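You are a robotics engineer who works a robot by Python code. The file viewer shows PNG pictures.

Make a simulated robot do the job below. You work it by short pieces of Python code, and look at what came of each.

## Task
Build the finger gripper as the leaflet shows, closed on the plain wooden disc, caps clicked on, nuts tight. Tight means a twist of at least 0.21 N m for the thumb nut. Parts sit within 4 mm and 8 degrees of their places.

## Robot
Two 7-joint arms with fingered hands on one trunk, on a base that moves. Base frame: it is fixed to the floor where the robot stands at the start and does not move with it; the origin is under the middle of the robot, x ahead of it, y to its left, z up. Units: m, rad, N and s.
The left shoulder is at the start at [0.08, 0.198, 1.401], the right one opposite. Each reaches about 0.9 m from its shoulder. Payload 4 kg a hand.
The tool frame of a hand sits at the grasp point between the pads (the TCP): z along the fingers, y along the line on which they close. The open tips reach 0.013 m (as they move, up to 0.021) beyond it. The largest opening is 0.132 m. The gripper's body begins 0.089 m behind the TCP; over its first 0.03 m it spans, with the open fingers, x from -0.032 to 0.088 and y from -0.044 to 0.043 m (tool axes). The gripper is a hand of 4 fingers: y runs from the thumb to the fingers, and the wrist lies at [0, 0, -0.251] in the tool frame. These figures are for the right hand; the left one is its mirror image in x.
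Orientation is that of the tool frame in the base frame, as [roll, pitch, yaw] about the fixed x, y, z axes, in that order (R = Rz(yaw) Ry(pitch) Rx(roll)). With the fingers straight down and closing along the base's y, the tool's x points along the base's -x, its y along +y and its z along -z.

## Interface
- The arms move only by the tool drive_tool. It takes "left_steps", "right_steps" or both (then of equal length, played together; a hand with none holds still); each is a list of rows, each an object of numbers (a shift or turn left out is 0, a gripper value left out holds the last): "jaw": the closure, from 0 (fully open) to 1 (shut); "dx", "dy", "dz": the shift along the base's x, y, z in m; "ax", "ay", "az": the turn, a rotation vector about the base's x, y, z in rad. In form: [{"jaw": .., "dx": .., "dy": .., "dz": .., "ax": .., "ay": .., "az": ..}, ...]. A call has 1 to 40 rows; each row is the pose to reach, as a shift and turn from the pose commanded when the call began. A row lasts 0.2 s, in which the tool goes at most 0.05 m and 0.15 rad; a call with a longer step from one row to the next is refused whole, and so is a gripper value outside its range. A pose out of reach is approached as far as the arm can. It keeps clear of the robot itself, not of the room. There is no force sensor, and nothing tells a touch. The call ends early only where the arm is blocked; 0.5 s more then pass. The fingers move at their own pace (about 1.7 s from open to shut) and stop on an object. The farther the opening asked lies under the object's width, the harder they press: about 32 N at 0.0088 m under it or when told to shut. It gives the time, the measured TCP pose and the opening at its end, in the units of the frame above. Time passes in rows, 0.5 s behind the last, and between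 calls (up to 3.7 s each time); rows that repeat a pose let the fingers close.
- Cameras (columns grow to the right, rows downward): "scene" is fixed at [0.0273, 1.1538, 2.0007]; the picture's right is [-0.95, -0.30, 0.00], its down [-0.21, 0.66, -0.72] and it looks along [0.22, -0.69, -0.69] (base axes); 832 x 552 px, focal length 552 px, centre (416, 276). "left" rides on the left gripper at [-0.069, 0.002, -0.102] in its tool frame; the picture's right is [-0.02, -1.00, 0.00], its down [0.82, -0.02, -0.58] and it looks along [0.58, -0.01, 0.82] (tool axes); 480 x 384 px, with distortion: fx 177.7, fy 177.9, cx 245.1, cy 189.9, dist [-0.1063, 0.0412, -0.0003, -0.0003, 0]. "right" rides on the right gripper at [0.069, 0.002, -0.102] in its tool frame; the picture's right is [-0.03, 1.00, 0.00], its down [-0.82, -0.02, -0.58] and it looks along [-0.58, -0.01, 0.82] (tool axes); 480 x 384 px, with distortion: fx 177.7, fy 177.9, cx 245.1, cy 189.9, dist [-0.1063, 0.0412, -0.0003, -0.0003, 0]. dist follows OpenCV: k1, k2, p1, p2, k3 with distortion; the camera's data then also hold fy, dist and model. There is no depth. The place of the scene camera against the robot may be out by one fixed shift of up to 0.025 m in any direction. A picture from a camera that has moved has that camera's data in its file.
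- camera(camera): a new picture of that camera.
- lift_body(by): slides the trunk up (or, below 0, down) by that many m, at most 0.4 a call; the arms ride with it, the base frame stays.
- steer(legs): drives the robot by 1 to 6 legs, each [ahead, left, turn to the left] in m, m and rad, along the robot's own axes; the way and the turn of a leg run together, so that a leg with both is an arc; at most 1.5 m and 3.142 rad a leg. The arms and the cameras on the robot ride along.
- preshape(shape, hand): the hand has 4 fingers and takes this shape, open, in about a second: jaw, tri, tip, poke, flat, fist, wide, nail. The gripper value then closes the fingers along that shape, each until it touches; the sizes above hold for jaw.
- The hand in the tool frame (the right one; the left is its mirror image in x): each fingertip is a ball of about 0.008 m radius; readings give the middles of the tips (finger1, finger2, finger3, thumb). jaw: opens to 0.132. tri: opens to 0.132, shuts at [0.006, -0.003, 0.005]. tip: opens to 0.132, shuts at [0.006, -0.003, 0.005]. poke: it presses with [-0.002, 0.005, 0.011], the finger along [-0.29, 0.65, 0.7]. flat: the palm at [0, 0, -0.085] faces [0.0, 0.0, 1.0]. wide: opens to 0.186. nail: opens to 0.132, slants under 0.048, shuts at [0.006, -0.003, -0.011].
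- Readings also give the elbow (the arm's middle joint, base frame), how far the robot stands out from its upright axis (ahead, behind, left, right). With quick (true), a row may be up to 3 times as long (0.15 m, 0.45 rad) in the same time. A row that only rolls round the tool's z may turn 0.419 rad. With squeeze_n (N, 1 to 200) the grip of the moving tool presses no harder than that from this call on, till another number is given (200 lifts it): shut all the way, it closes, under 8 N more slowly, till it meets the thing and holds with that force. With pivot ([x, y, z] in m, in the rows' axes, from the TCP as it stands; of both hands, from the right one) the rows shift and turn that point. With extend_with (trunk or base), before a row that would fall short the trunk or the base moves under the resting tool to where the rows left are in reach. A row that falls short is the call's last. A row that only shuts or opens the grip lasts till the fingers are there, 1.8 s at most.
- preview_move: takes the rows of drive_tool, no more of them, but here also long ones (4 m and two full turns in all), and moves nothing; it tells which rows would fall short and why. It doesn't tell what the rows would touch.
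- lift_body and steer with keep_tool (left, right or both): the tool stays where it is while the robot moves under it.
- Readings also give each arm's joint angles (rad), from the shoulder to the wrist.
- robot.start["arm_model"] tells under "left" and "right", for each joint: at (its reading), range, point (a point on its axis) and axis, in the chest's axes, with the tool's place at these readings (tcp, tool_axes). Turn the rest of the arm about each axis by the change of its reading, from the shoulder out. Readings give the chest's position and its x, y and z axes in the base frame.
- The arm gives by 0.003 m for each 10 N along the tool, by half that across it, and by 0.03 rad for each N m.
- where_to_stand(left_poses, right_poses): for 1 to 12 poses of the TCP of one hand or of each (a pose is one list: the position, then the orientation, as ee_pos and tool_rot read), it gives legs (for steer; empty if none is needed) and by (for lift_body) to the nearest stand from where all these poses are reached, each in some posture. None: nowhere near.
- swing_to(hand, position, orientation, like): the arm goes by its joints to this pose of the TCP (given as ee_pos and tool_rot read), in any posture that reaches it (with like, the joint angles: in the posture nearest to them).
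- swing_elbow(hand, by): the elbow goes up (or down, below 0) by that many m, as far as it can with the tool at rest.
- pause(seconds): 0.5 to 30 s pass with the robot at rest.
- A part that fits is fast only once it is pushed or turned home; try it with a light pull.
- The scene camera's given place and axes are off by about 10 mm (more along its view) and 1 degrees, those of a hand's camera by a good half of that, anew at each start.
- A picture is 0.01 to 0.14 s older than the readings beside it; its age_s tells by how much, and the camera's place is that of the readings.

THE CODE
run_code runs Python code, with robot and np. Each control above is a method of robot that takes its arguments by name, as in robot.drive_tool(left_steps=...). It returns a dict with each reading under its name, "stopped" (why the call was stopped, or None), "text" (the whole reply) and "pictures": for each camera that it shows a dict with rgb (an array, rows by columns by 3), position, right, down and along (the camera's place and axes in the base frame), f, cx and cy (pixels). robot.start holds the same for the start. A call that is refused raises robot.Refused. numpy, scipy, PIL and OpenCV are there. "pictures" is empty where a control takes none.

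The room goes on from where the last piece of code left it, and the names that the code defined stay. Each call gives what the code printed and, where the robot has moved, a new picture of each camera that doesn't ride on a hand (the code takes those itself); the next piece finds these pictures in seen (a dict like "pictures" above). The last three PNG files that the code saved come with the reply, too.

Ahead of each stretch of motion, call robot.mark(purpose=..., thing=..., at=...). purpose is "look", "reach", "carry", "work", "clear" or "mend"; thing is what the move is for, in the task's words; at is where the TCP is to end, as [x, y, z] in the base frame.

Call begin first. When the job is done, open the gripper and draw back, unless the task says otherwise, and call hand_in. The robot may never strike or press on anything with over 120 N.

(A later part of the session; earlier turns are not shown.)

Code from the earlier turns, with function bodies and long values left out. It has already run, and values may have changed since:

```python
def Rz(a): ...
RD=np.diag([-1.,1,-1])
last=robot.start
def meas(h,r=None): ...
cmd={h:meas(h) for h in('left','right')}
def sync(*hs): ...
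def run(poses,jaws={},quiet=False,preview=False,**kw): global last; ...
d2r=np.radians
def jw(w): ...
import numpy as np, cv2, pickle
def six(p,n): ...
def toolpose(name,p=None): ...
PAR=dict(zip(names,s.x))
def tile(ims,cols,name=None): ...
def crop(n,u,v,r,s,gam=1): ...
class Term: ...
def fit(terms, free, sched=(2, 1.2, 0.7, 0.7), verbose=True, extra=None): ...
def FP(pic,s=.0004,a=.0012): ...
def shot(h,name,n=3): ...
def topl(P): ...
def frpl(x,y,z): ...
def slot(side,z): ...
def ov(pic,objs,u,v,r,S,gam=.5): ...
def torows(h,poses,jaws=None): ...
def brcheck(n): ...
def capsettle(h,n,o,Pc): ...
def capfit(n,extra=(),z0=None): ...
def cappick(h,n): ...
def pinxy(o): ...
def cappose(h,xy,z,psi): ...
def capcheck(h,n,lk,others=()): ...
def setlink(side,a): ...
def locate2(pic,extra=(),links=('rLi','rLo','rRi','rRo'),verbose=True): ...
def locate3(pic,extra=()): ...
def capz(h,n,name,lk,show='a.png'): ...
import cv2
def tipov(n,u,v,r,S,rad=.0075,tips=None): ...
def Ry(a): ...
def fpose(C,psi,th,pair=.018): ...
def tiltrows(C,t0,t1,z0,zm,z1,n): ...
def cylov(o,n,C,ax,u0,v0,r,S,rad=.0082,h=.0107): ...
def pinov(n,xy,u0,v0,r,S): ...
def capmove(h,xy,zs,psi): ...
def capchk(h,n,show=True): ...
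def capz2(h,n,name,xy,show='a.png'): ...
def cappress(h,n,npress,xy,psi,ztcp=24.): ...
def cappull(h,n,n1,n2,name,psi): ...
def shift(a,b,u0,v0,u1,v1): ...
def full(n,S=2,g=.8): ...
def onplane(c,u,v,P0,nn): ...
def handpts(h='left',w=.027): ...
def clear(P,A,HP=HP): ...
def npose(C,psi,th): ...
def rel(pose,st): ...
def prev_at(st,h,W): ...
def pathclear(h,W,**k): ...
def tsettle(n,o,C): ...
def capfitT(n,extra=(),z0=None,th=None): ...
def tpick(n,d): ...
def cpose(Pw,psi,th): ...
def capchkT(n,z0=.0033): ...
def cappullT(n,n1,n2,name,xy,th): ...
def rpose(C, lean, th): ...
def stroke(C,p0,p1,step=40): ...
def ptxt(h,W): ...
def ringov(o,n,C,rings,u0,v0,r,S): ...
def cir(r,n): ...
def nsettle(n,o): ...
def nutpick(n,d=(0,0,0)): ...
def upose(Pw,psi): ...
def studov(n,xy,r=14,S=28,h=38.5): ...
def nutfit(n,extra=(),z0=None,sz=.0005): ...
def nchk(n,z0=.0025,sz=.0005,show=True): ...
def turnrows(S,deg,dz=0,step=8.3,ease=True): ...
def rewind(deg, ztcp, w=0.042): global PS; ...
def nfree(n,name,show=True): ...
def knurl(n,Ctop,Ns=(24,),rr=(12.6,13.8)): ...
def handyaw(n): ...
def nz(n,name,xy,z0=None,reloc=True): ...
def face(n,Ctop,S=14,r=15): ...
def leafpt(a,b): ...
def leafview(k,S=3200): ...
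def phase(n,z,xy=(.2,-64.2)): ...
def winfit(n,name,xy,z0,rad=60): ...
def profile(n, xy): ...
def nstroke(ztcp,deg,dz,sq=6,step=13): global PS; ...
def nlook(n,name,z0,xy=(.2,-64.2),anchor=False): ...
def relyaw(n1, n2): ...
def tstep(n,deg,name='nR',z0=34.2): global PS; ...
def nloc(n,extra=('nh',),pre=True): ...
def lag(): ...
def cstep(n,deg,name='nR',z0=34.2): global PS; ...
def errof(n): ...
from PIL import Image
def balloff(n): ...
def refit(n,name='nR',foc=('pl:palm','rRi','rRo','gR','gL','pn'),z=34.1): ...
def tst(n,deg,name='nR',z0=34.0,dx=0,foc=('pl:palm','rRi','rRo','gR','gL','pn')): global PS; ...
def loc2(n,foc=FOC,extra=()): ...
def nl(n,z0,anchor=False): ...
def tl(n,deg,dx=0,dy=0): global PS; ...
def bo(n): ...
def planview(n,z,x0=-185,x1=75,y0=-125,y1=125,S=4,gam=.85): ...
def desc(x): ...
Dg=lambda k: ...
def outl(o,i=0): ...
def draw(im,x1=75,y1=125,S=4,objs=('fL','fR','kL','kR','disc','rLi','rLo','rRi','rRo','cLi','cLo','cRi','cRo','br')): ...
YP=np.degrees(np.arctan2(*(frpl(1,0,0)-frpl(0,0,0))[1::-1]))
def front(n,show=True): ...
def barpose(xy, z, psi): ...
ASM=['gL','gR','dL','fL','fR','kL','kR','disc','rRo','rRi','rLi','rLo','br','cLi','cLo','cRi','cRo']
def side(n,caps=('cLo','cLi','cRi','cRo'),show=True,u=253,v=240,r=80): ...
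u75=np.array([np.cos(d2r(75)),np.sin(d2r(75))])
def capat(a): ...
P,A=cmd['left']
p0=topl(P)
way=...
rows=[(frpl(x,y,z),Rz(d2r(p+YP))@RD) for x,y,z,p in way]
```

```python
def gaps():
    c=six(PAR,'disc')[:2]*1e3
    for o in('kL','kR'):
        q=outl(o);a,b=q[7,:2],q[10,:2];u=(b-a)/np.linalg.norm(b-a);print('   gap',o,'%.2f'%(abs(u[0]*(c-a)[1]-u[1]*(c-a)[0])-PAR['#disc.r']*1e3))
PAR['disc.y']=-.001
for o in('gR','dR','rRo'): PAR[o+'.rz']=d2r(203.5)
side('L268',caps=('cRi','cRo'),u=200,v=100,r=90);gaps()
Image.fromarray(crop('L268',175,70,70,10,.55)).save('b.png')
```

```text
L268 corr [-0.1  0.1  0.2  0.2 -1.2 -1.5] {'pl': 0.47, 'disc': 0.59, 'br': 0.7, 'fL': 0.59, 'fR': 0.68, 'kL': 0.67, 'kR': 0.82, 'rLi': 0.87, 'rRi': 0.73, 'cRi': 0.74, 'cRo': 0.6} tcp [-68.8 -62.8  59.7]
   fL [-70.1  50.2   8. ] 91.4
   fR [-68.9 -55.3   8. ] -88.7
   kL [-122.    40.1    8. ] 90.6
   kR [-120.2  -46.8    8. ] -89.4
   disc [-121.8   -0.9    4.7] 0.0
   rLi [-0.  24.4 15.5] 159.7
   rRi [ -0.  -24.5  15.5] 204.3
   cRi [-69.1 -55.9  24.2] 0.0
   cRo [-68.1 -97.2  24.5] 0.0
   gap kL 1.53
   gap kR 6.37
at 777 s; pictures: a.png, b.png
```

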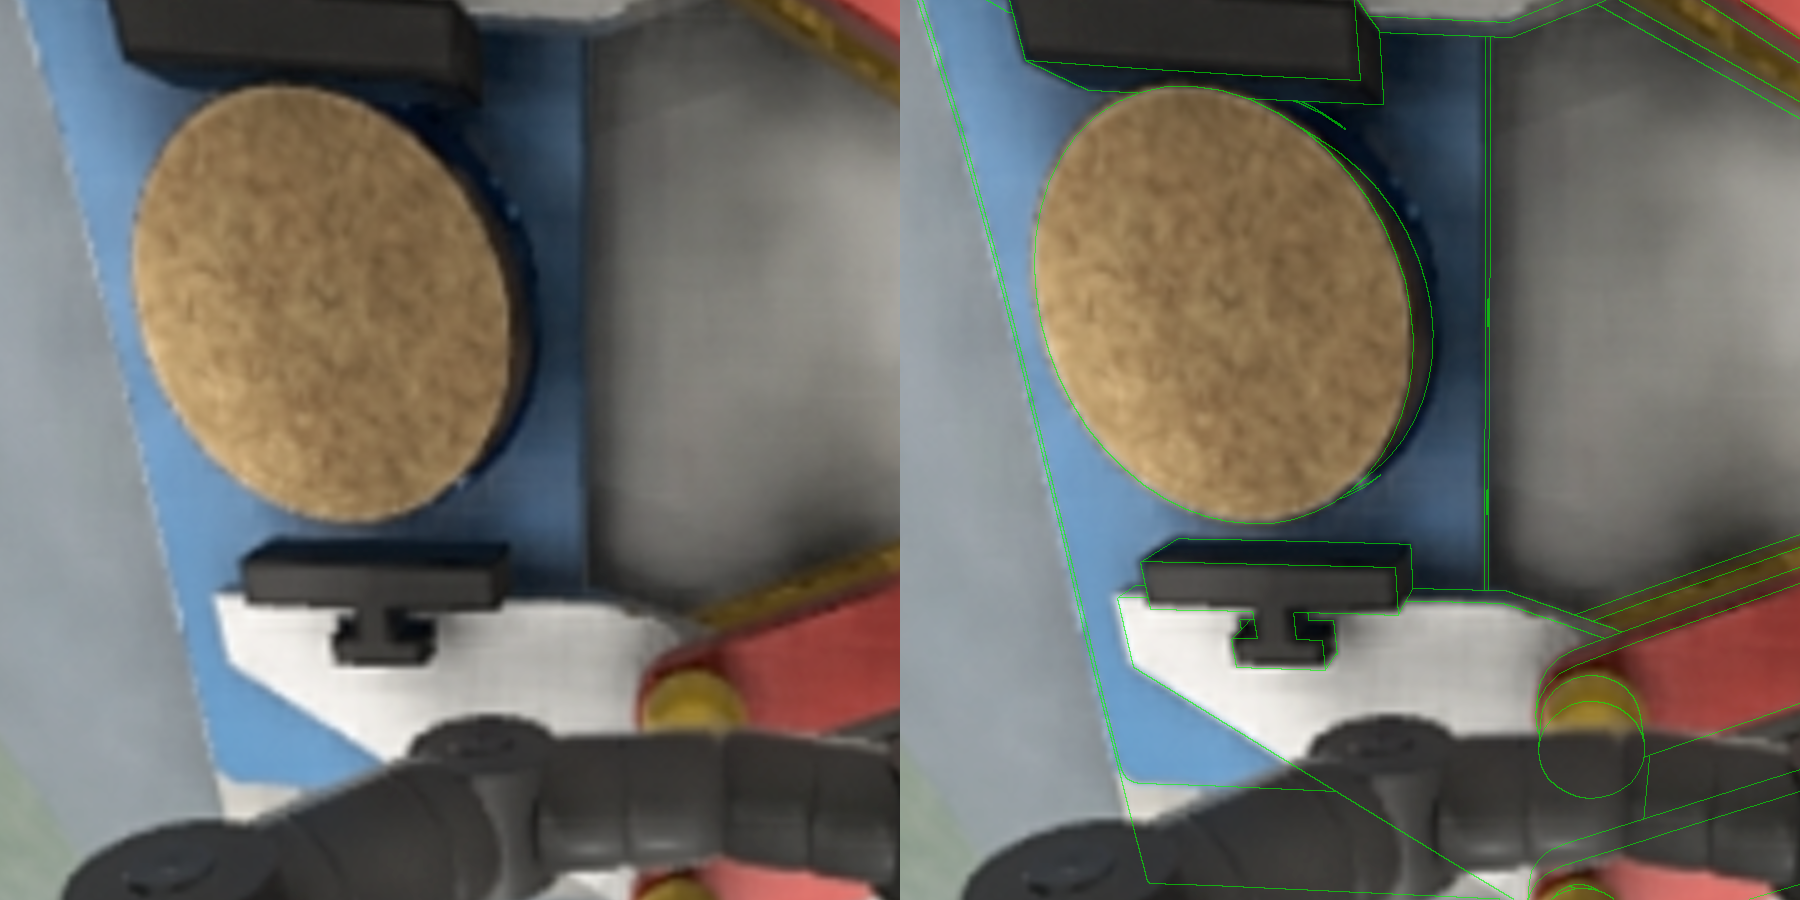

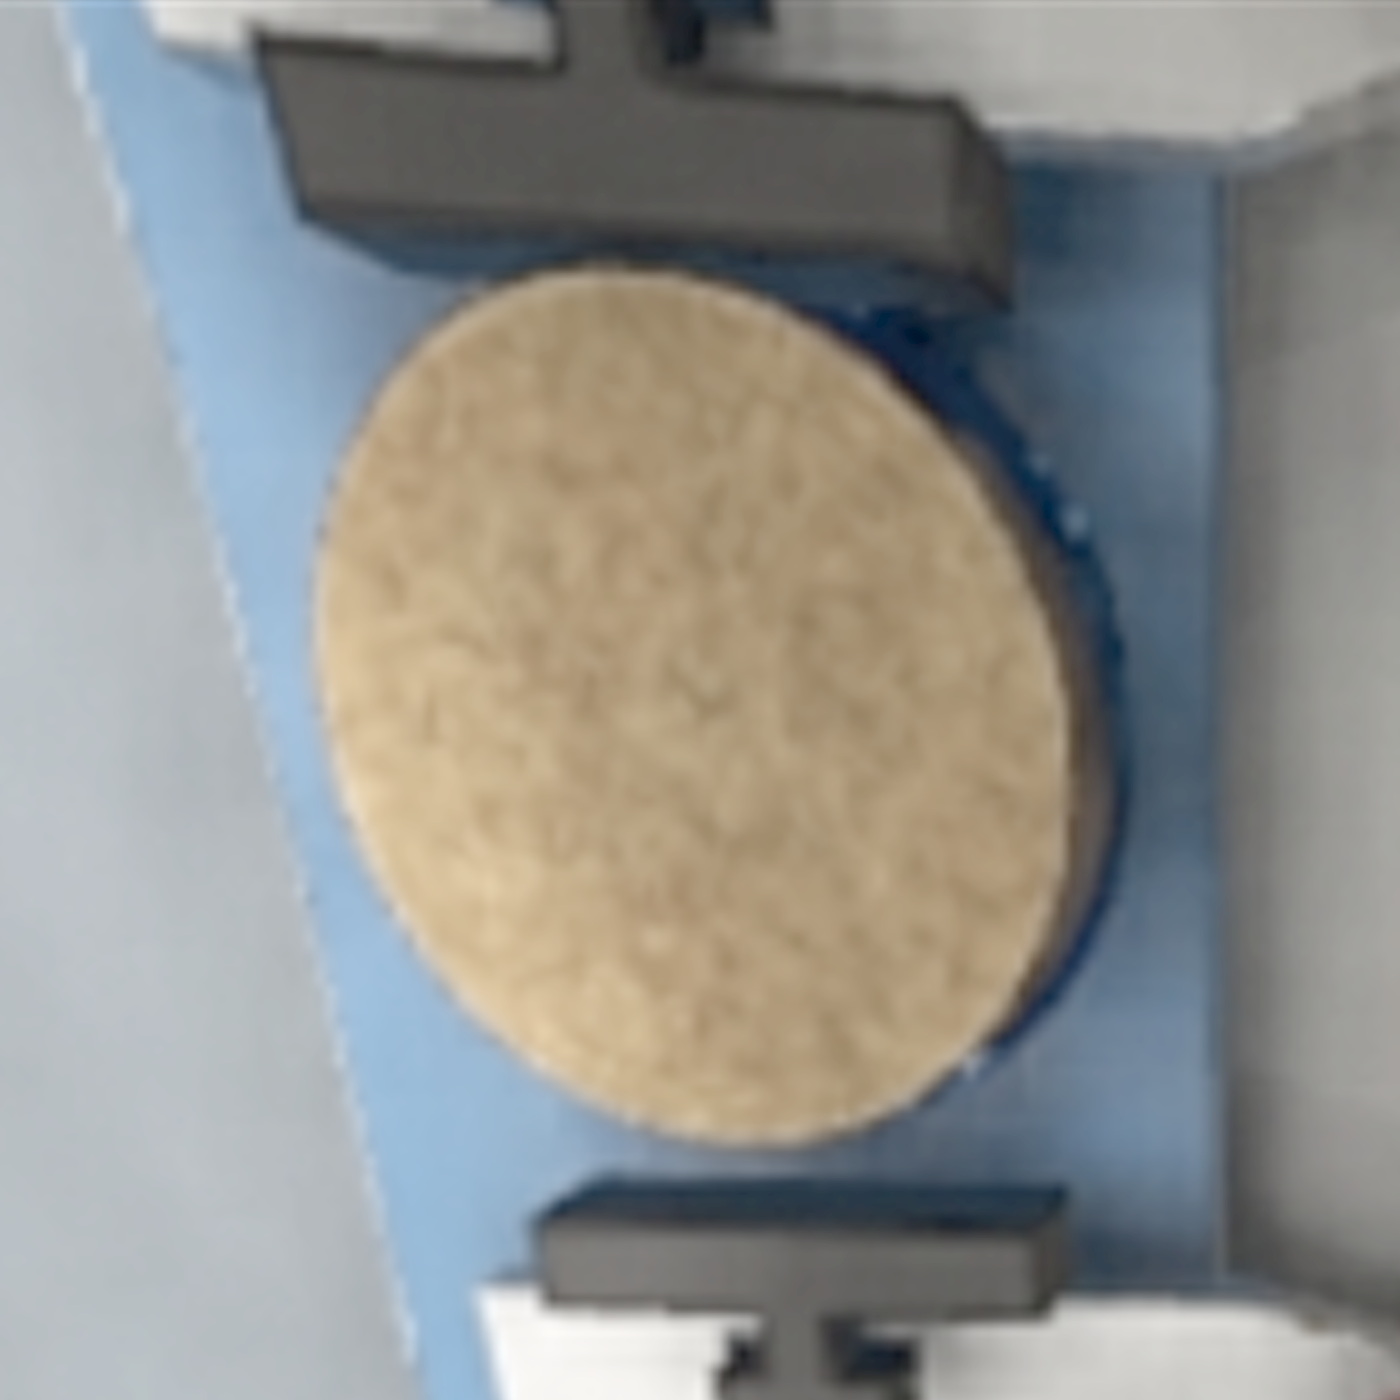

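```python
cmd['left']=(toolpose('L268')[0],cmd['left'][1])
def nbar(xy,z,psi):
    A=Rz(d2r(psi+YP))@RD;return frpl(*xy,z+11)-A@np.array([-.018,0,-.011]),A
um=np.array([np.cos(d2r(-75)),np.sin(d2r(-75))])
def capR(a): return capat(a)*[1,-1]
rows=[(frpl(-67,-82,57),Rz(d2r(96+YP))@RD),(frpl(-62,-112,52),Rz(d2r(101+YP))@RD)]+[nbar(capR(24.8)+um*d,z,105) for d,z in((22,44),(24,33),(23,24),(21,19.8),(17,19.3))]
rows2=[nbar(capR(a)+um*14.8,19.3,105) for a in(23.8,21.5,19.5,18.1,17.3)]
print(np.round([topl(r[0]) for r in rows+rows2],1))
r=run({'left':rows+rows2},preview=True)
assert 'short' not in r['text']
robot.mark(purpose='work',thing='finger plates',at=[float(x) for x in rows2[-1][0]])
run({'left':rows+rows2},quiet=True);PS=-360+105+YP;print(last['stopped'],last['left_fingertips'])
shot('left','L269');setlink(-1,d2r(180+17.5))
tile([full('L269'),ov('L269',['pl']+ASM,180,100,120,4,.9)],2,'a.png')
```

```text
[[ -67.   -82.    57. ]
 [ -62.  -112.    52. ]
 [ -57.9 -134.3   44. ]
 [ -57.4 -136.3   33. ]
 [ -57.7 -135.3   24. ]
 [ -58.2 -133.4   19.8]
 [ -59.2 -129.5   19.3]
 [ -60.3 -126.2   19.3]
 [ -61.5 -123.4   19.3]
 [ -62.4 -120.9   19.3]
 [ -63.  -119.2   19.3]
 [ -63.3 -118.2   19.3]]
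every row is in reach
left fingertips at the last pose, as now bent (base frame): [[0.622, 0.279, 0.862], [0.63, 0.244, 0.862], [0.636, 0.245, 0.861], [0.63, 0.281, 0.862]]
None [[-0.0182, 0.0022, -0.0123], [0.0185, 0.0048, -0.011], [0.0185, -0.0047, -0.0113], [-0.0177, -0.0068, -0.0109]]
at 780 s; pictures: scene, a.png
```

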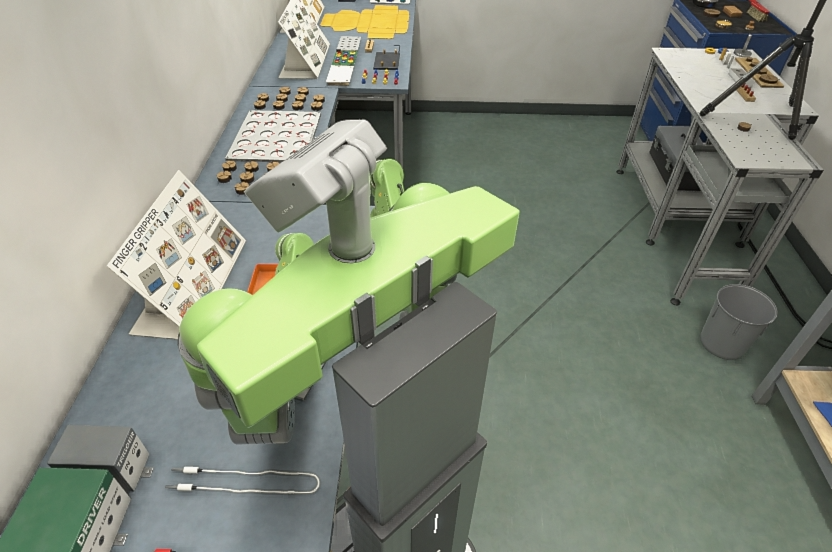

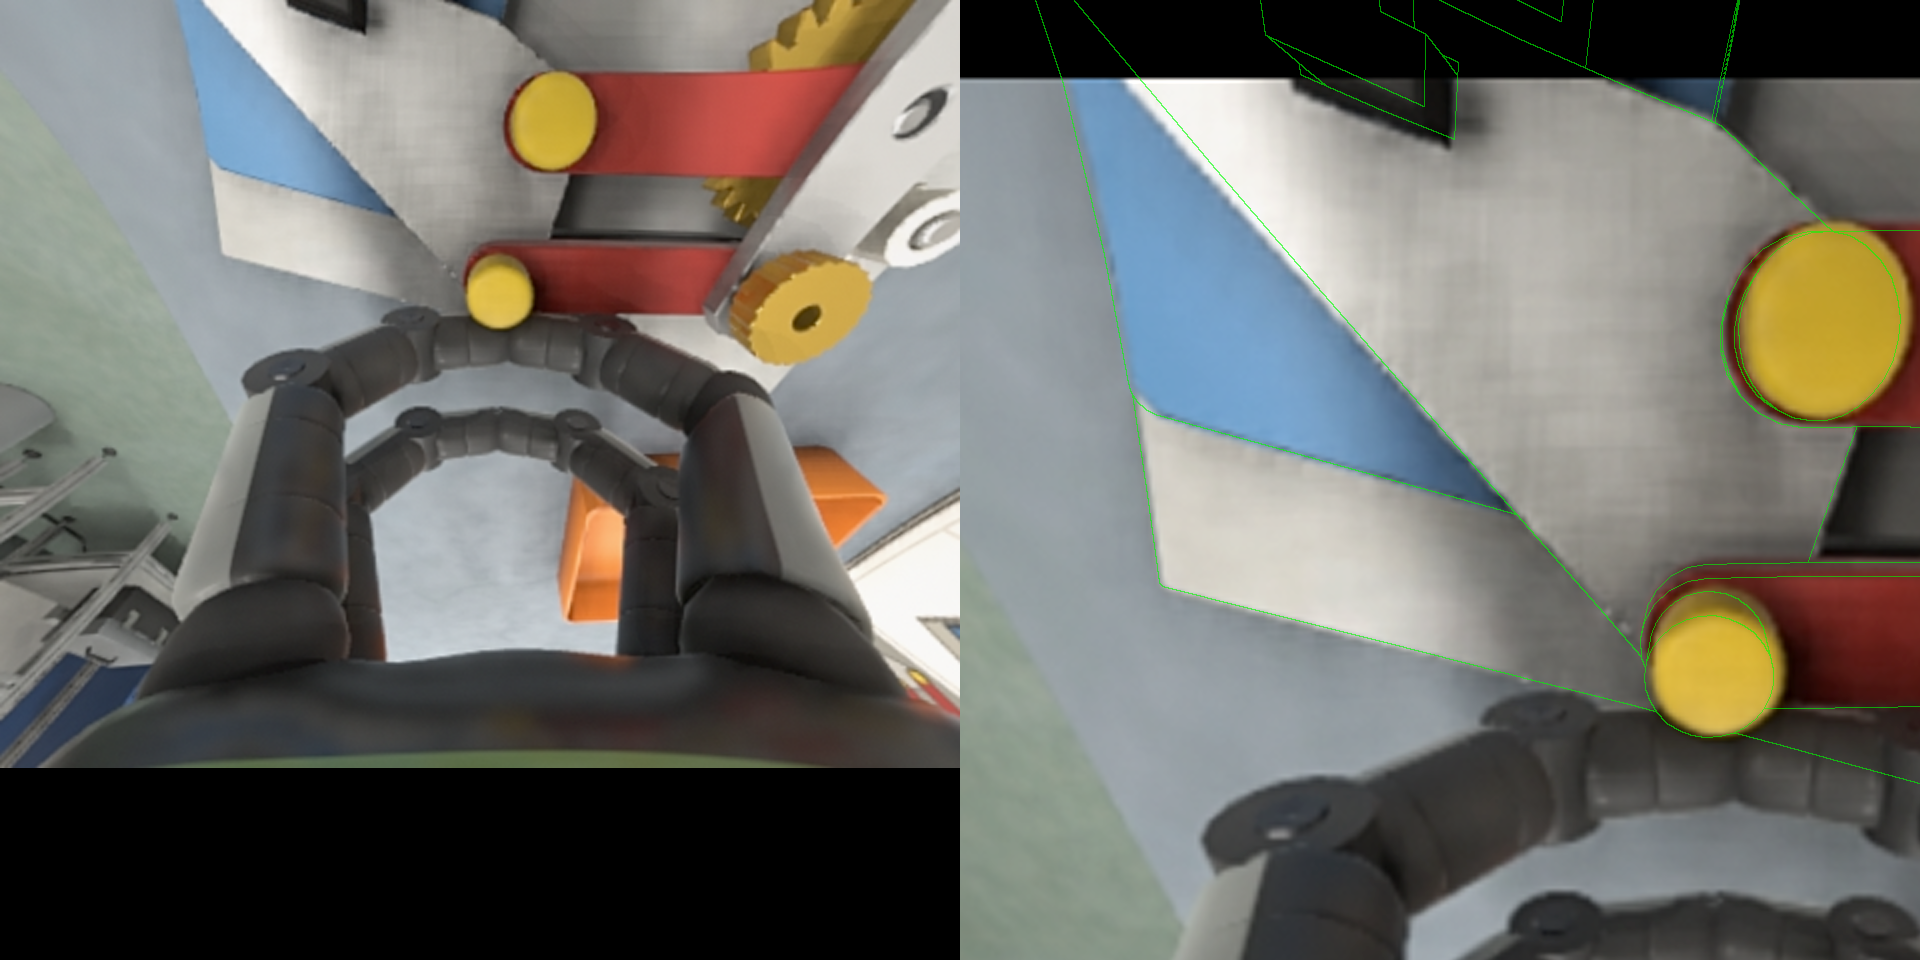

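```python
n='L269';objs=['pl']+ASM
for sch in((3,2.5,2),(1.5,1.2,.7,.7)):
    T=[Term(n,objs,focus=o,r=4,dil=4,SS=3,sd=.1) for o in('pl','br','fR','kR','rRi','rRo','cRi','cRo')]
    fr=dict(FP(n,.0012,.0015));fr.update({'fR.x':.002,'fR.y':.004,'fR.rz':.04,'kR.x':.002,'kR.y':.004,'kR.rz':.03,'rRi.rz':.05,'rRo.rz':.05,'cRi.x':.002,'cRi.y':.004,'cRo.x':.002,'cRo.y':.004})
    fit(T,fr,sched=sch,verbose=0)
print('corr',np.round(six(PAR,n)*1e3,1),[round(float(t.q),2) for t in T],np.round(topl(toolpose(n)[0]),1),np.round((toolpose(n)[0]-cmd['left'][0])*1e3,1))
for o in('fR','kR','rRi','rRo','cRi','cRo'): print('  ',o,np.round(six(PAR,o)[:3]*1e3,1),np.round(np.degrees(six(PAR,o)[5]),1))
print('slot',topl(slot(-1,8)[0]))
tile([crop(n,220,70,100,4,.9),ov(n,objs,220,70,100,4,.9)],2,'a.png')
```

```text
corr [-0.2  0.3  0.   0.7 -0.9 -1.9] [0.43, 0.4, 0.8, 0.87, 0.71, 0.37, 0.85, 0.89] [ -61.8 -116.8   19.7] [1.6 1.3 0.4]
   fR [-71.4 -46.3   8. ] -88.2
   kR [-125.   -37.9    8. ] -83.4
   rRi [ -0.  -24.5  15.5] 197.0
   rRo [  0.  -64.1  15.5] 196.8
   cRi [-71.1 -46.1  24.2] 0.0
   cRo [-70.8 -85.7  24.5] 0.0
slot [-123.2983  -38.0733    8.    ]
at 780 s; pictures: a.png
```

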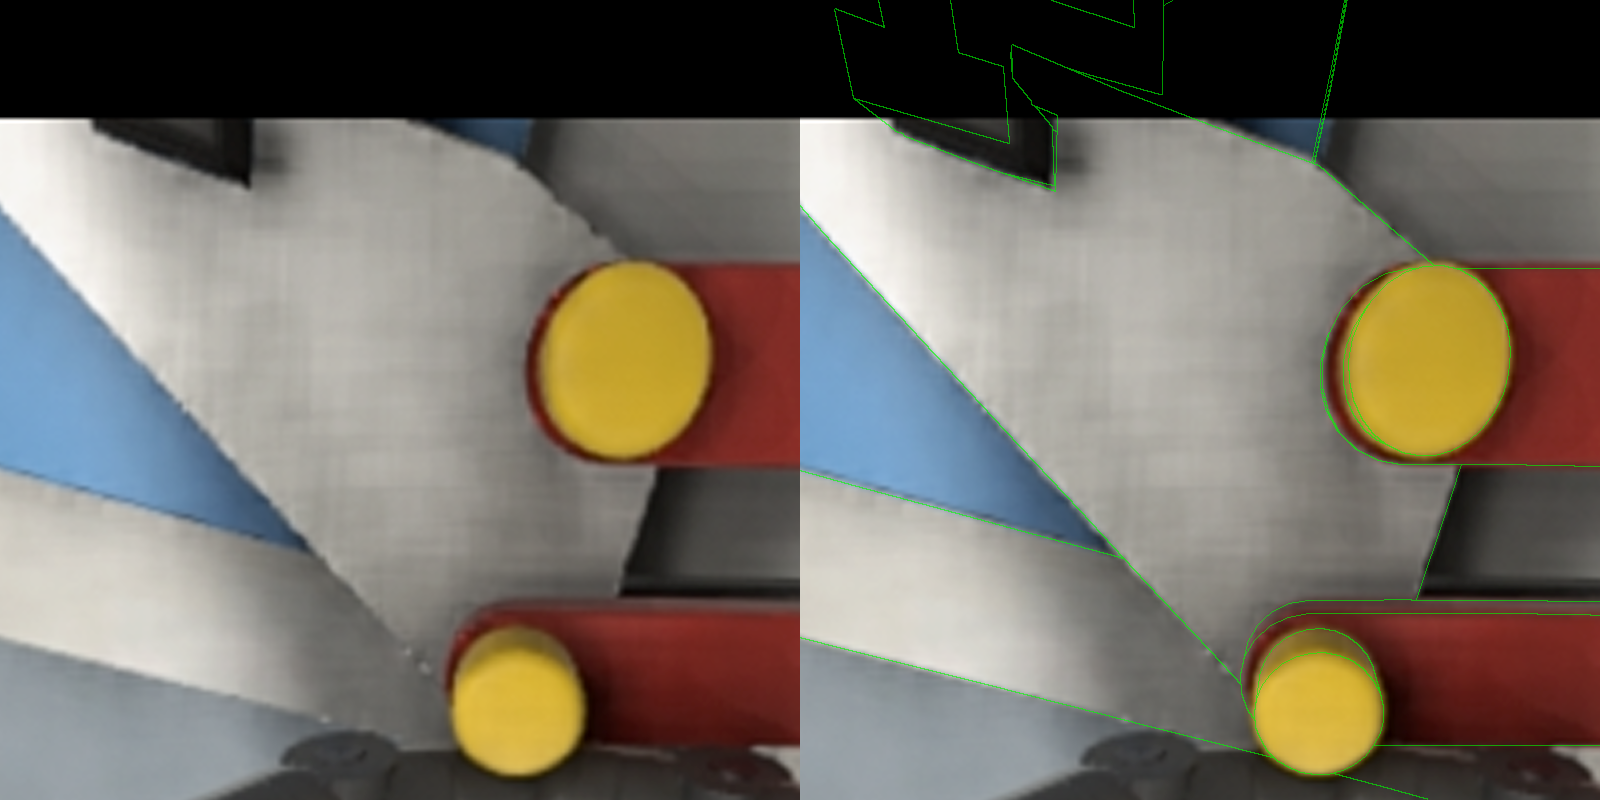

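```python
cmd['left']=(toolpose('L269')[0],cmd['left'][1]);P,A=cmd['left'];p0=topl(P)
way=[(p0[0]+.8,p0[1]-3,20.5,105),(p0[0]+1.3,p0[1]-5,32,105),(-68,-119,48,103),(-88,-100,57,98),(-106,-78,60,93),(-114,-68,61,90)]
rows=[(frpl(x,y,z),Rz(d2r(p+YP))@RD) for x,y,z,p in way]
robot.mark(purpose='clear',thing='finger plates',at=[float(x) for x in frpl(-230,-10,160)])
run({'left':rows},{'left':[1.,1.,jw(.02),jw(.04),jw(.04),jw(.04)]},quiet=True);PS=-360+90+YP;print(last['stopped'],last['left_fingertips'])
shot('left','L270');PAR['disc.y']=.0008;PAR['kR.rz']=d2r(-88.5);PAR['kR.x']=-.1233
side('L270',caps=('cRi','cRo'),u=250,v=90,r=90);gaps()
Image.fromarray(crop('L270',235,68,68,10,.5)).save('b.png')
```

```text
None [[-0.018, 0.0264, -0.0106], [0.0184, 0.0279, -0.0098], [0.0176, -0.0275, -0.0105], [-0.0174, -0.0281, -0.0106]]
L270 corr [-1.   0.6 -0.4  1.5 -1.5 -0.7] {'pl': 0.53, 'disc': 0.78, 'br': 0.58, 'fL': 0.85, 'fR': 0.8, 'kL': 0.89, 'kR': 0.85, 'rLi': 0.73, 'rRi': 0.76, 'cRi': 0.82, 'cRo': 0.86} tcp [-114.4  -68.7   61.2]
   fL [-70.9  50.5   8. ] 89.4
   fR [-72.7 -46.6   8. ] -88.4
   kL [-121.7   41.5    8. ] 90.0
   kR [-123.7  -39.     8. ] -87.4
   disc [-122.5    1.2    4.7] 0.0
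   rLi [-0.  24.4 15.5] 159.5
   rRi [ -0.  -24.5  15.5] 197.5
   cRi [-71.4 -47.   24.2] 0.0
   cRo [-71.1 -86.9  24.5] 0.0
   gap kL 0.76
   gap kR 0.60
at 782 s; pictures: scene, a.png, b.png
```

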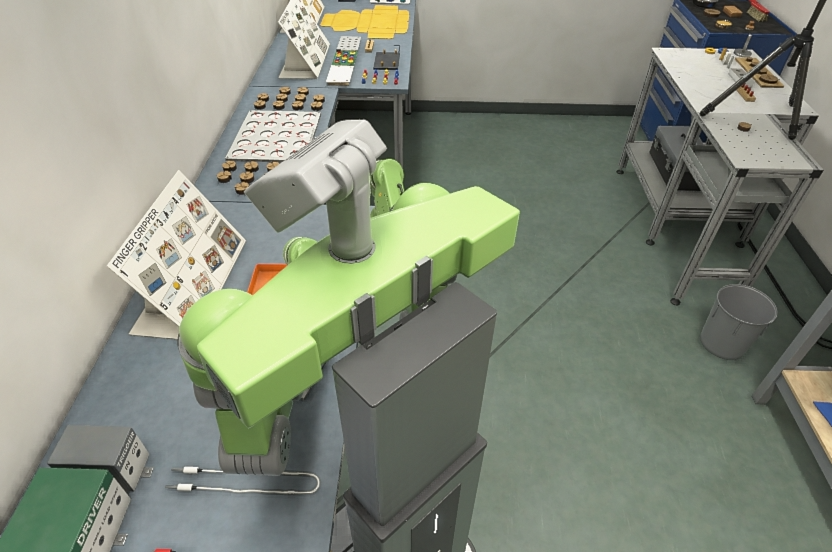

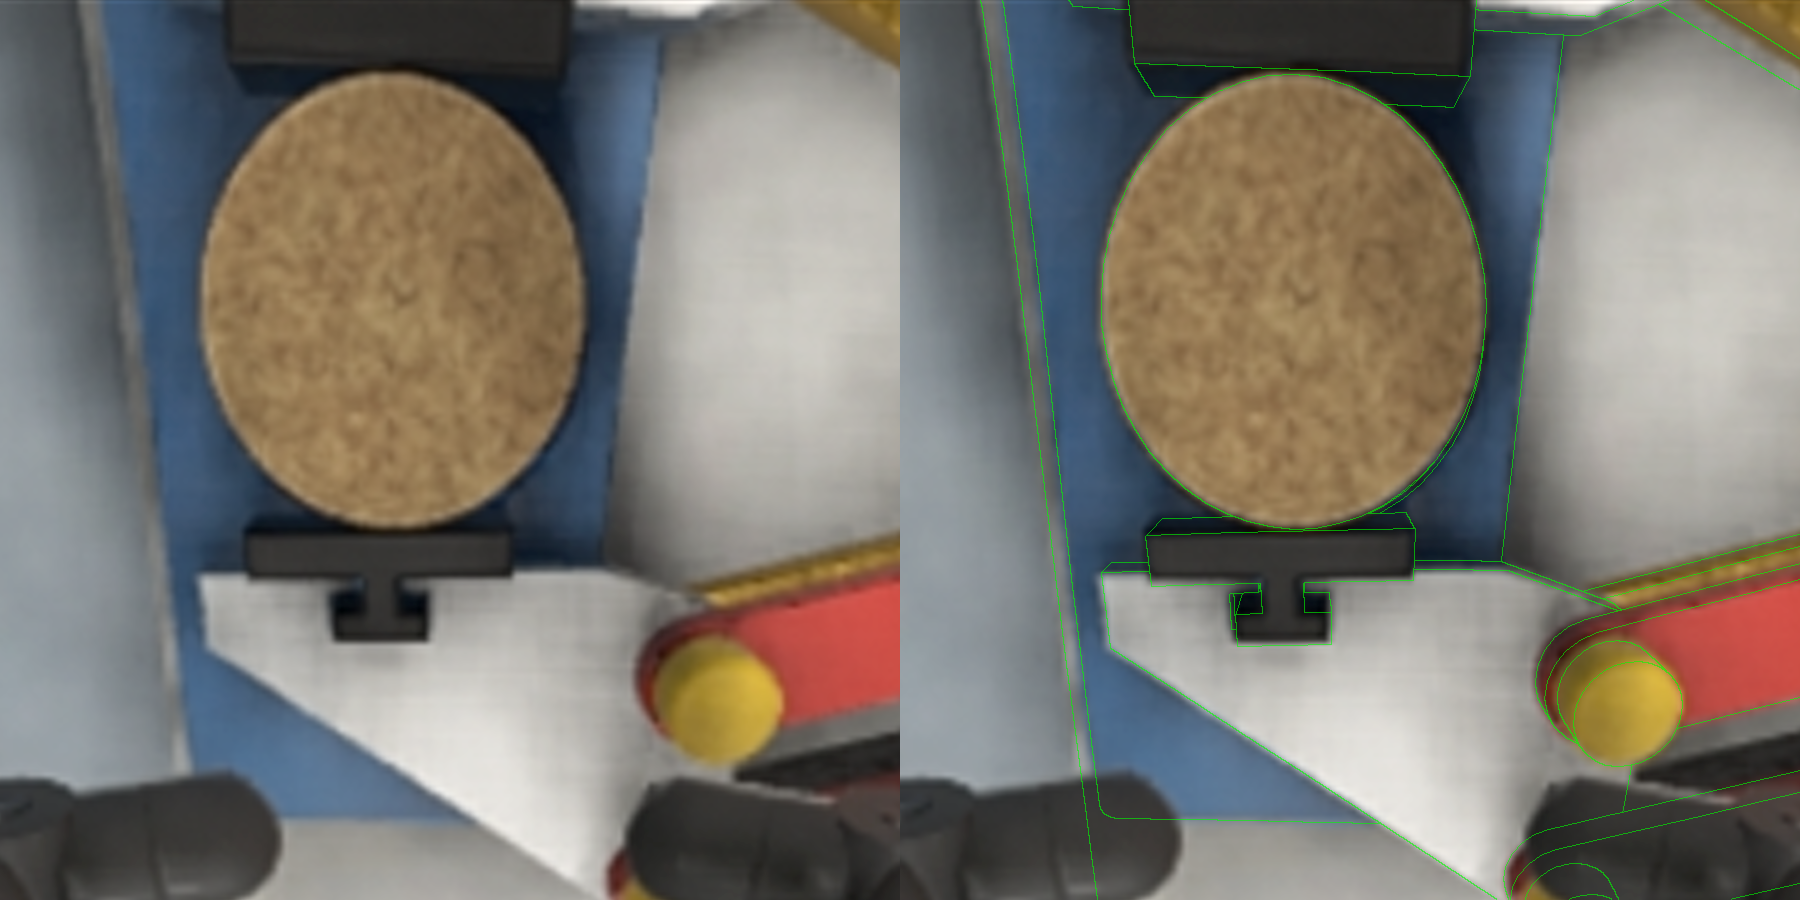

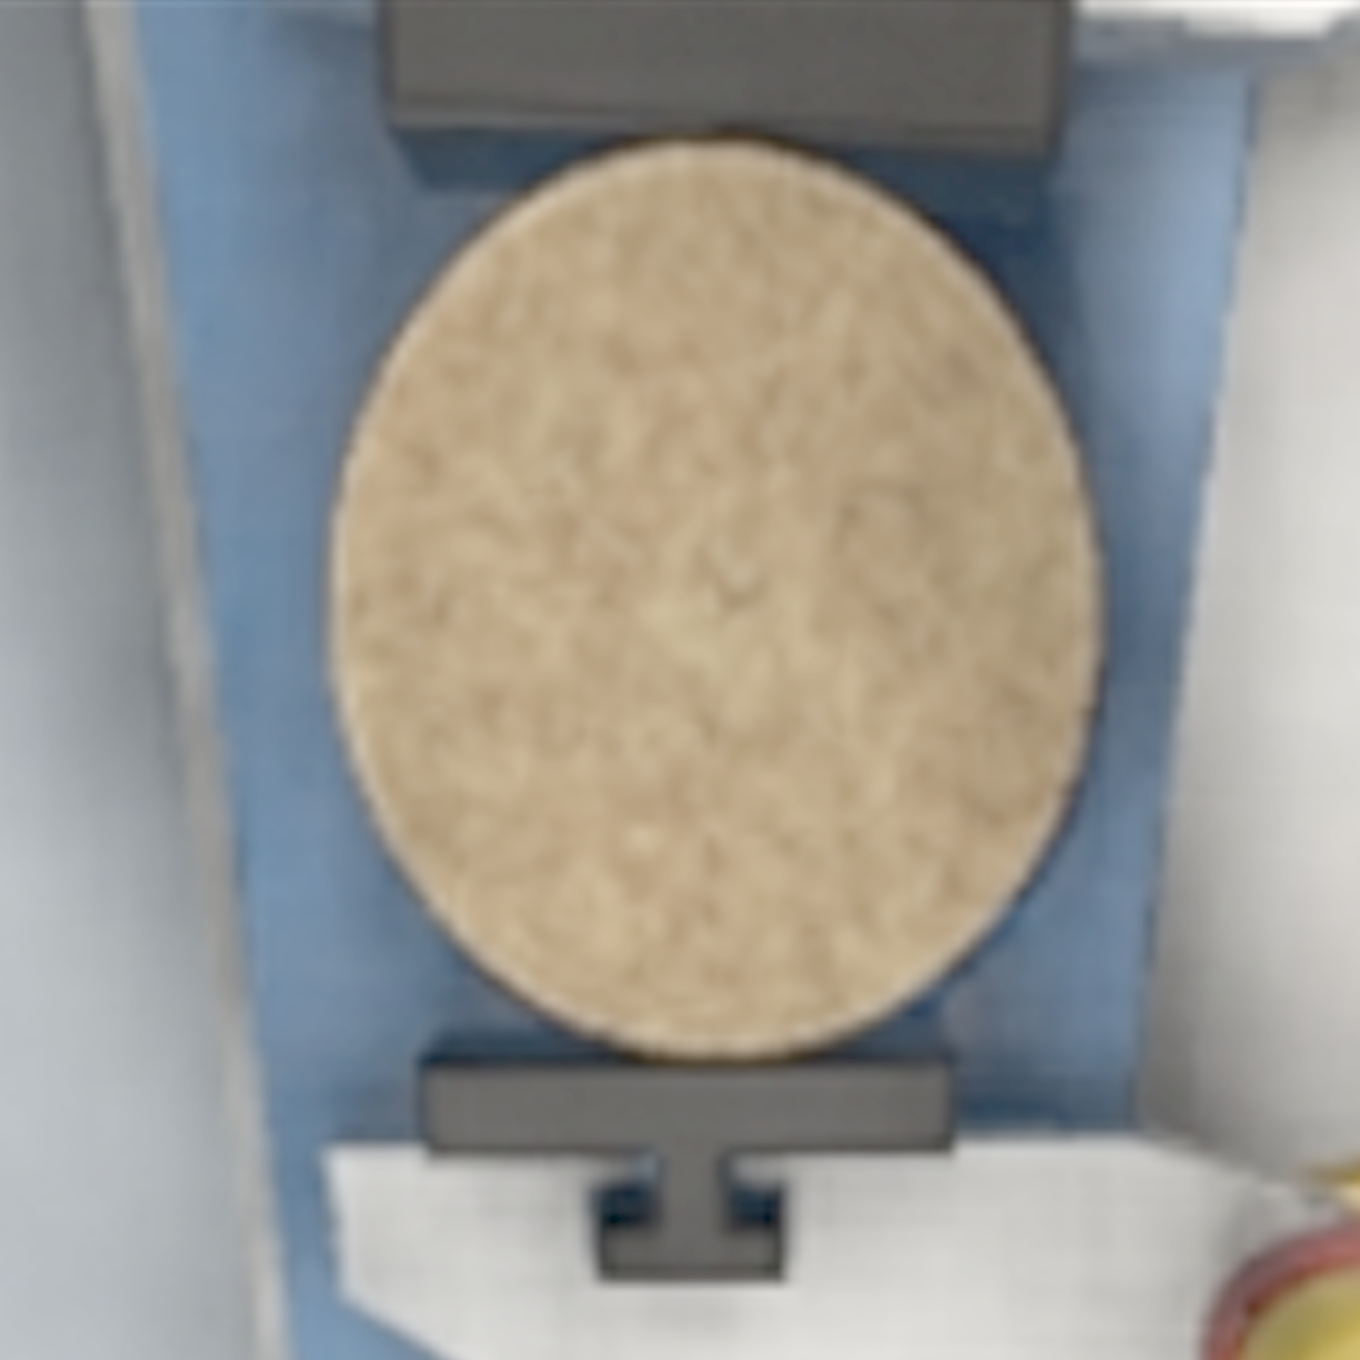

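```python
P,A=cmd['left'];PE=frpl(-185,5,185)
w=np.array([.7,1,1,1,1,.8,.5]);f=np.cumsum(w)/w.sum()
rows=[(P+(PE-P)*np.array([s**1.25,s**1.25,s**.8]),A) for s in f]
sync('right')
r=run({'left':rows},preview=True);assert 'short' not in r['text']
robot.mark(purpose='clear',thing='finger gripper',at=[float(x) for x in PE])
run({'left':rows,'right':[cmd['right']]*len(rows)},{'left':[jw(.06)]+[0.]*6,'right':[0.]*7},quiet=True,squeeze_n=200)
print(last['stopped'],last['left_width'],last['right_width'],last['left_ee_pos'],last['right_ee_pos'])
shot('left','L271');shot('right','R272')
Image.fromarray(full('L271',3)).save('a.png');Image.fromarray(full('R272',2)).save('b.png')
```

```text
left hand would fall short: row 5, 6, 7 (row 5: joint 3, 6 at its end (1 is at the shoulder); short by 0.022 m and 0.0 rad; the last pose is in reach with the trunk moved by 0.1 m; with extend_with the robot looks for a place from which the rows are in reach)
left fingertips at the last pose, as now bent (base frame): [[0.482, 0.405, 1.026], [0.48, 0.369, 1.026], [0.536, 0.368, 1.026], [0.537, 0.404, 1.025]]
Traceback (most recent call last):
  File "code364", line 6, in <module>
    r=run({'left':rows},preview=True);assert 'short' not in r['text']
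                                             ^^^^^^^^^^^^^^^^^^^^^^^^
AssertionError
at 782 s; pictures: scene
```

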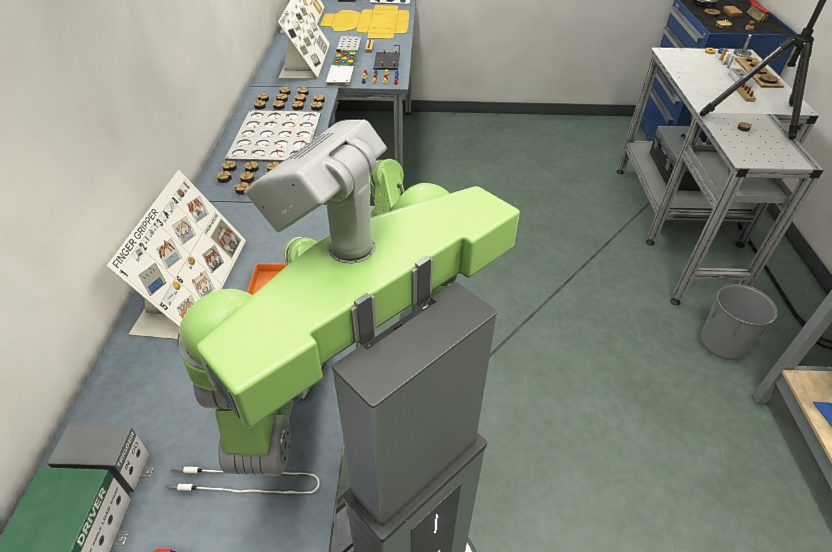

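```python
P,A=cmd['left']
for e in((-170,-30,170),(-160,-40,165),(-150,-50,160),(-140,-60,150)):
    PE=frpl(*e);rows=[(P+(PE-P)*np.array([s**1.25,s**1.25,s**.8]),A) for s in np.cumsum([.7,1,1,.8,.5])/4]
    r=run({'left':rows},preview=True)
    if 'short' not in r['text']: break
assert 'short' not in r['text'];print(e)
robot.mark(purpose='clear',thing='finger gripper',at=[float(x) for x in PE])
run({'left':rows,'right':[cmd['right']]*len(rows)},{'left':[0.]*5,'right':[0.]*5},quiet=True,squeeze_n=200)
print(last['stopped'],last['left_width'],last['right_width'],last['left_ee_pos'],last['right_ee_pos'])
```

```text
left hand would fall short: row 4, 5 (row 4: joint 3, 6 at its end (1 is at the shoulder); short by 0.007 m and 0.0 rad; the last pose is in reach with the trunk moved by 0.05 m; with extend_with the robot looks for a place from which the rows are in reach)
left fingertips at the last pose, as now bent (base frame): [[0.496, 0.37, 1.011], [0.494, 0.334, 1.011], [0.55, 0.333, 1.011], [0.551, 0.369, 1.01]]
left hand would fall short: row 5 (row 5: joint 3, 6 at its end (1 is at the shoulder); short by 0.008 m and 0.0 rad; the last pose is in reach with the trunk moved by 0.05 m; with extend_with the robot looks for a place from which the rows are in reach)
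left fingertips at the last pose, as now bent (base frame): [[0.505, 0.36, 1.006], [0.504, 0.324, 1.006], [0.56, 0.322, 1.006], [0.56, 0.358, 1.005]]
every row is in reach
left fingertips at the last pose, as now bent (base frame): [[0.515, 0.35, 1.001], [0.513, 0.314, 1.001], [0.569, 0.312, 1.001], [0.57, 0.348, 1.0]]
(-150, -50, 160)
None 0.1321 0.1315 [0.542, 0.3334, 0.9916] [0.4754, 0.0309, 0.9522]
at 784 s; pictures: scene
```

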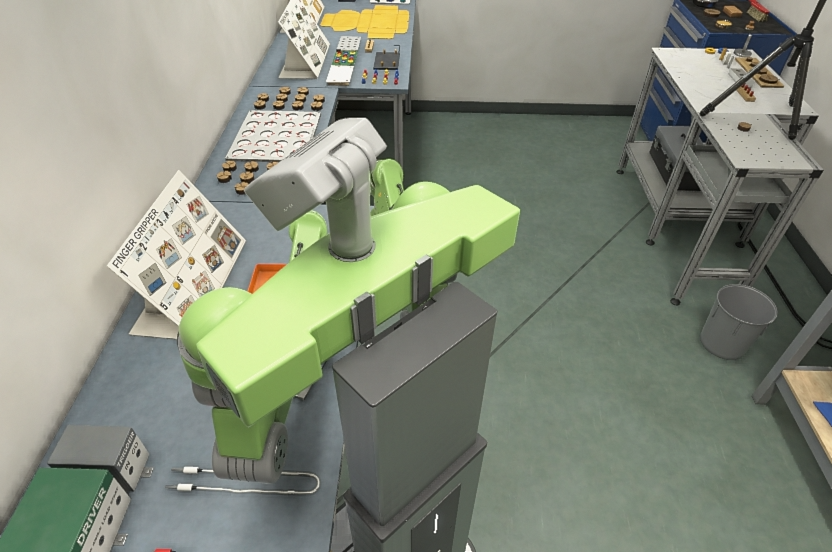

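```python
shot('left','L271');shot('right','R272')
Image.fromarray(full('L271',3)).save('a.png')
Image.fromarray(np.hstack([crop('R272',240,192,190,2,.9)[:760,:760],cv2.resize(planview('L271',22,S=4),(731,760))])).save('b.png')
```

```text
at 784 s; pictures: a.png, b.png
```

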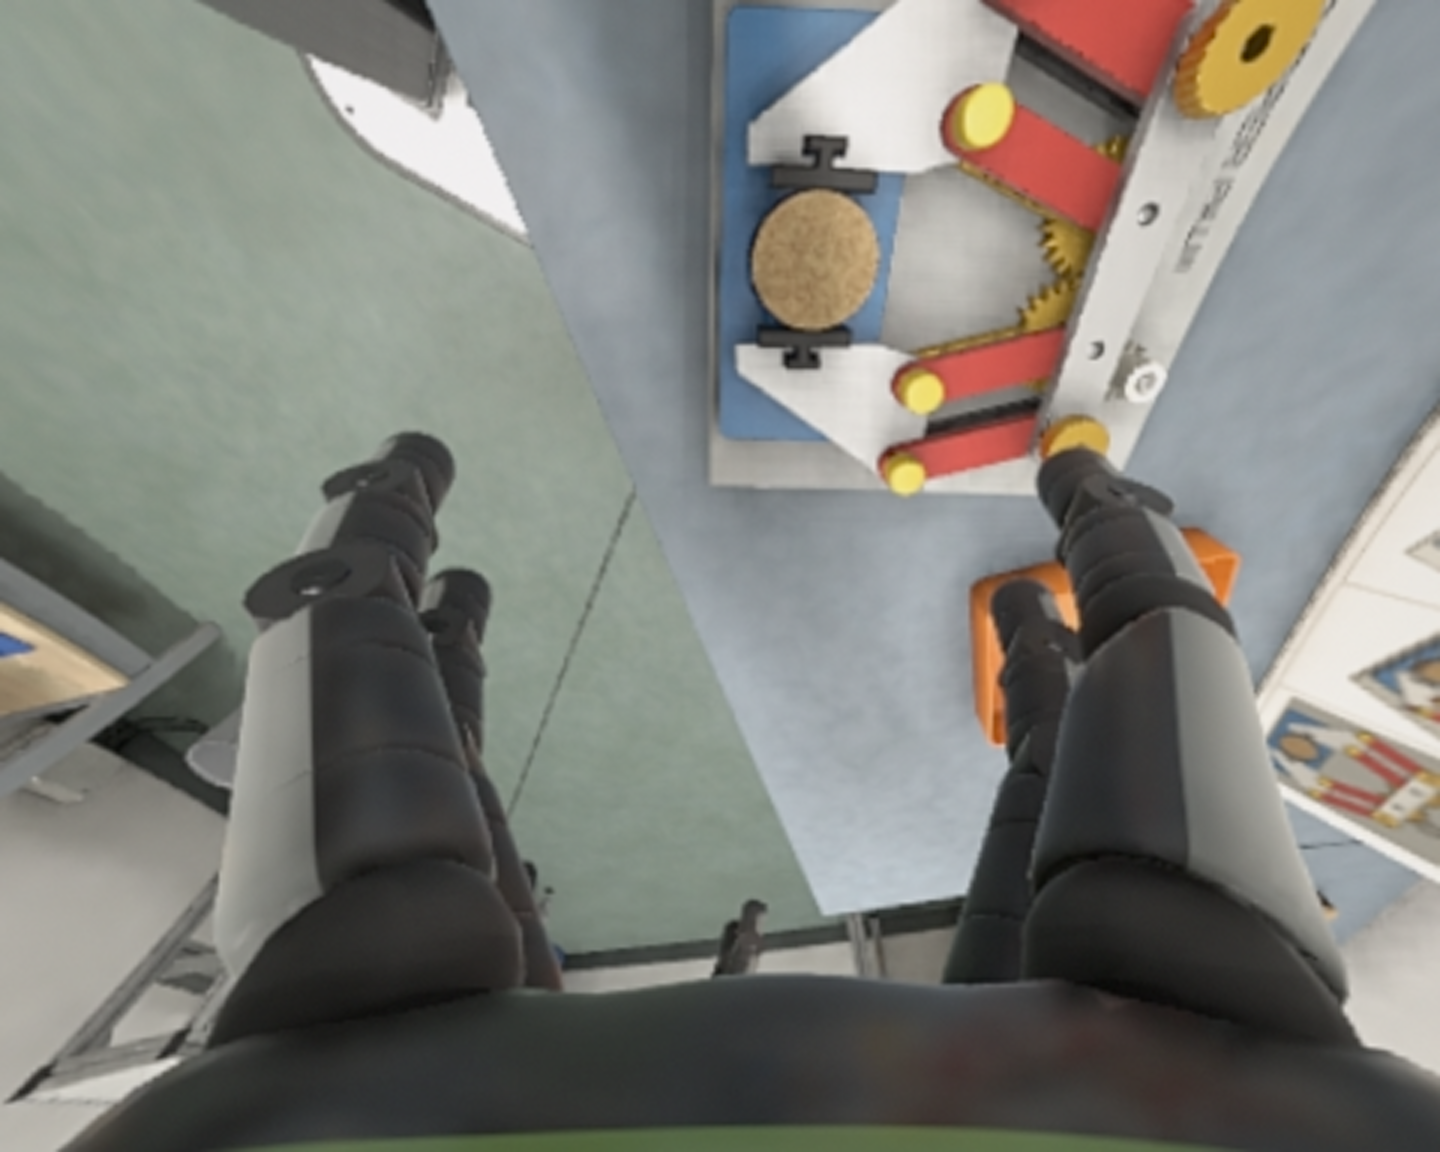

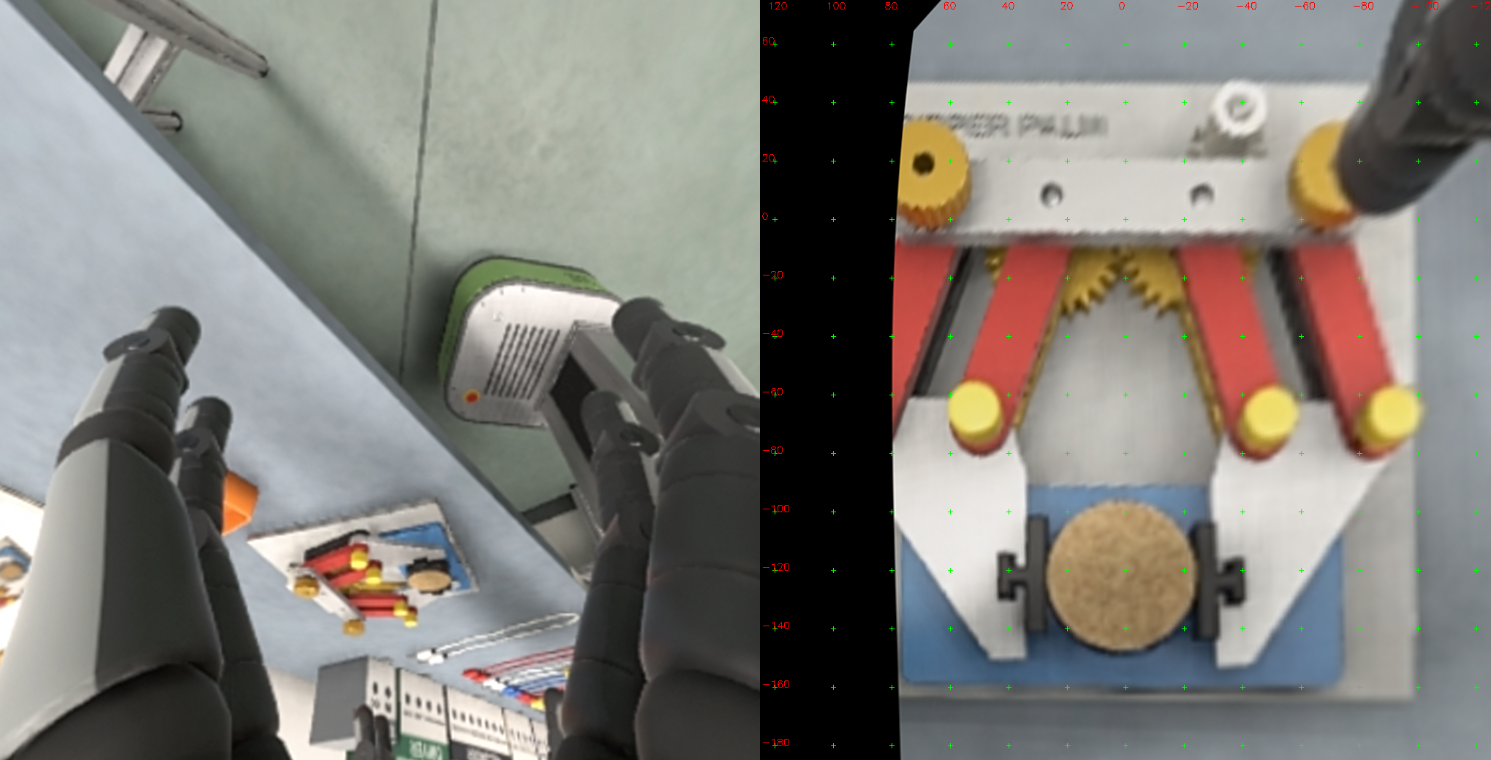

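Request:
hand_in()

```text
Handed in.
```

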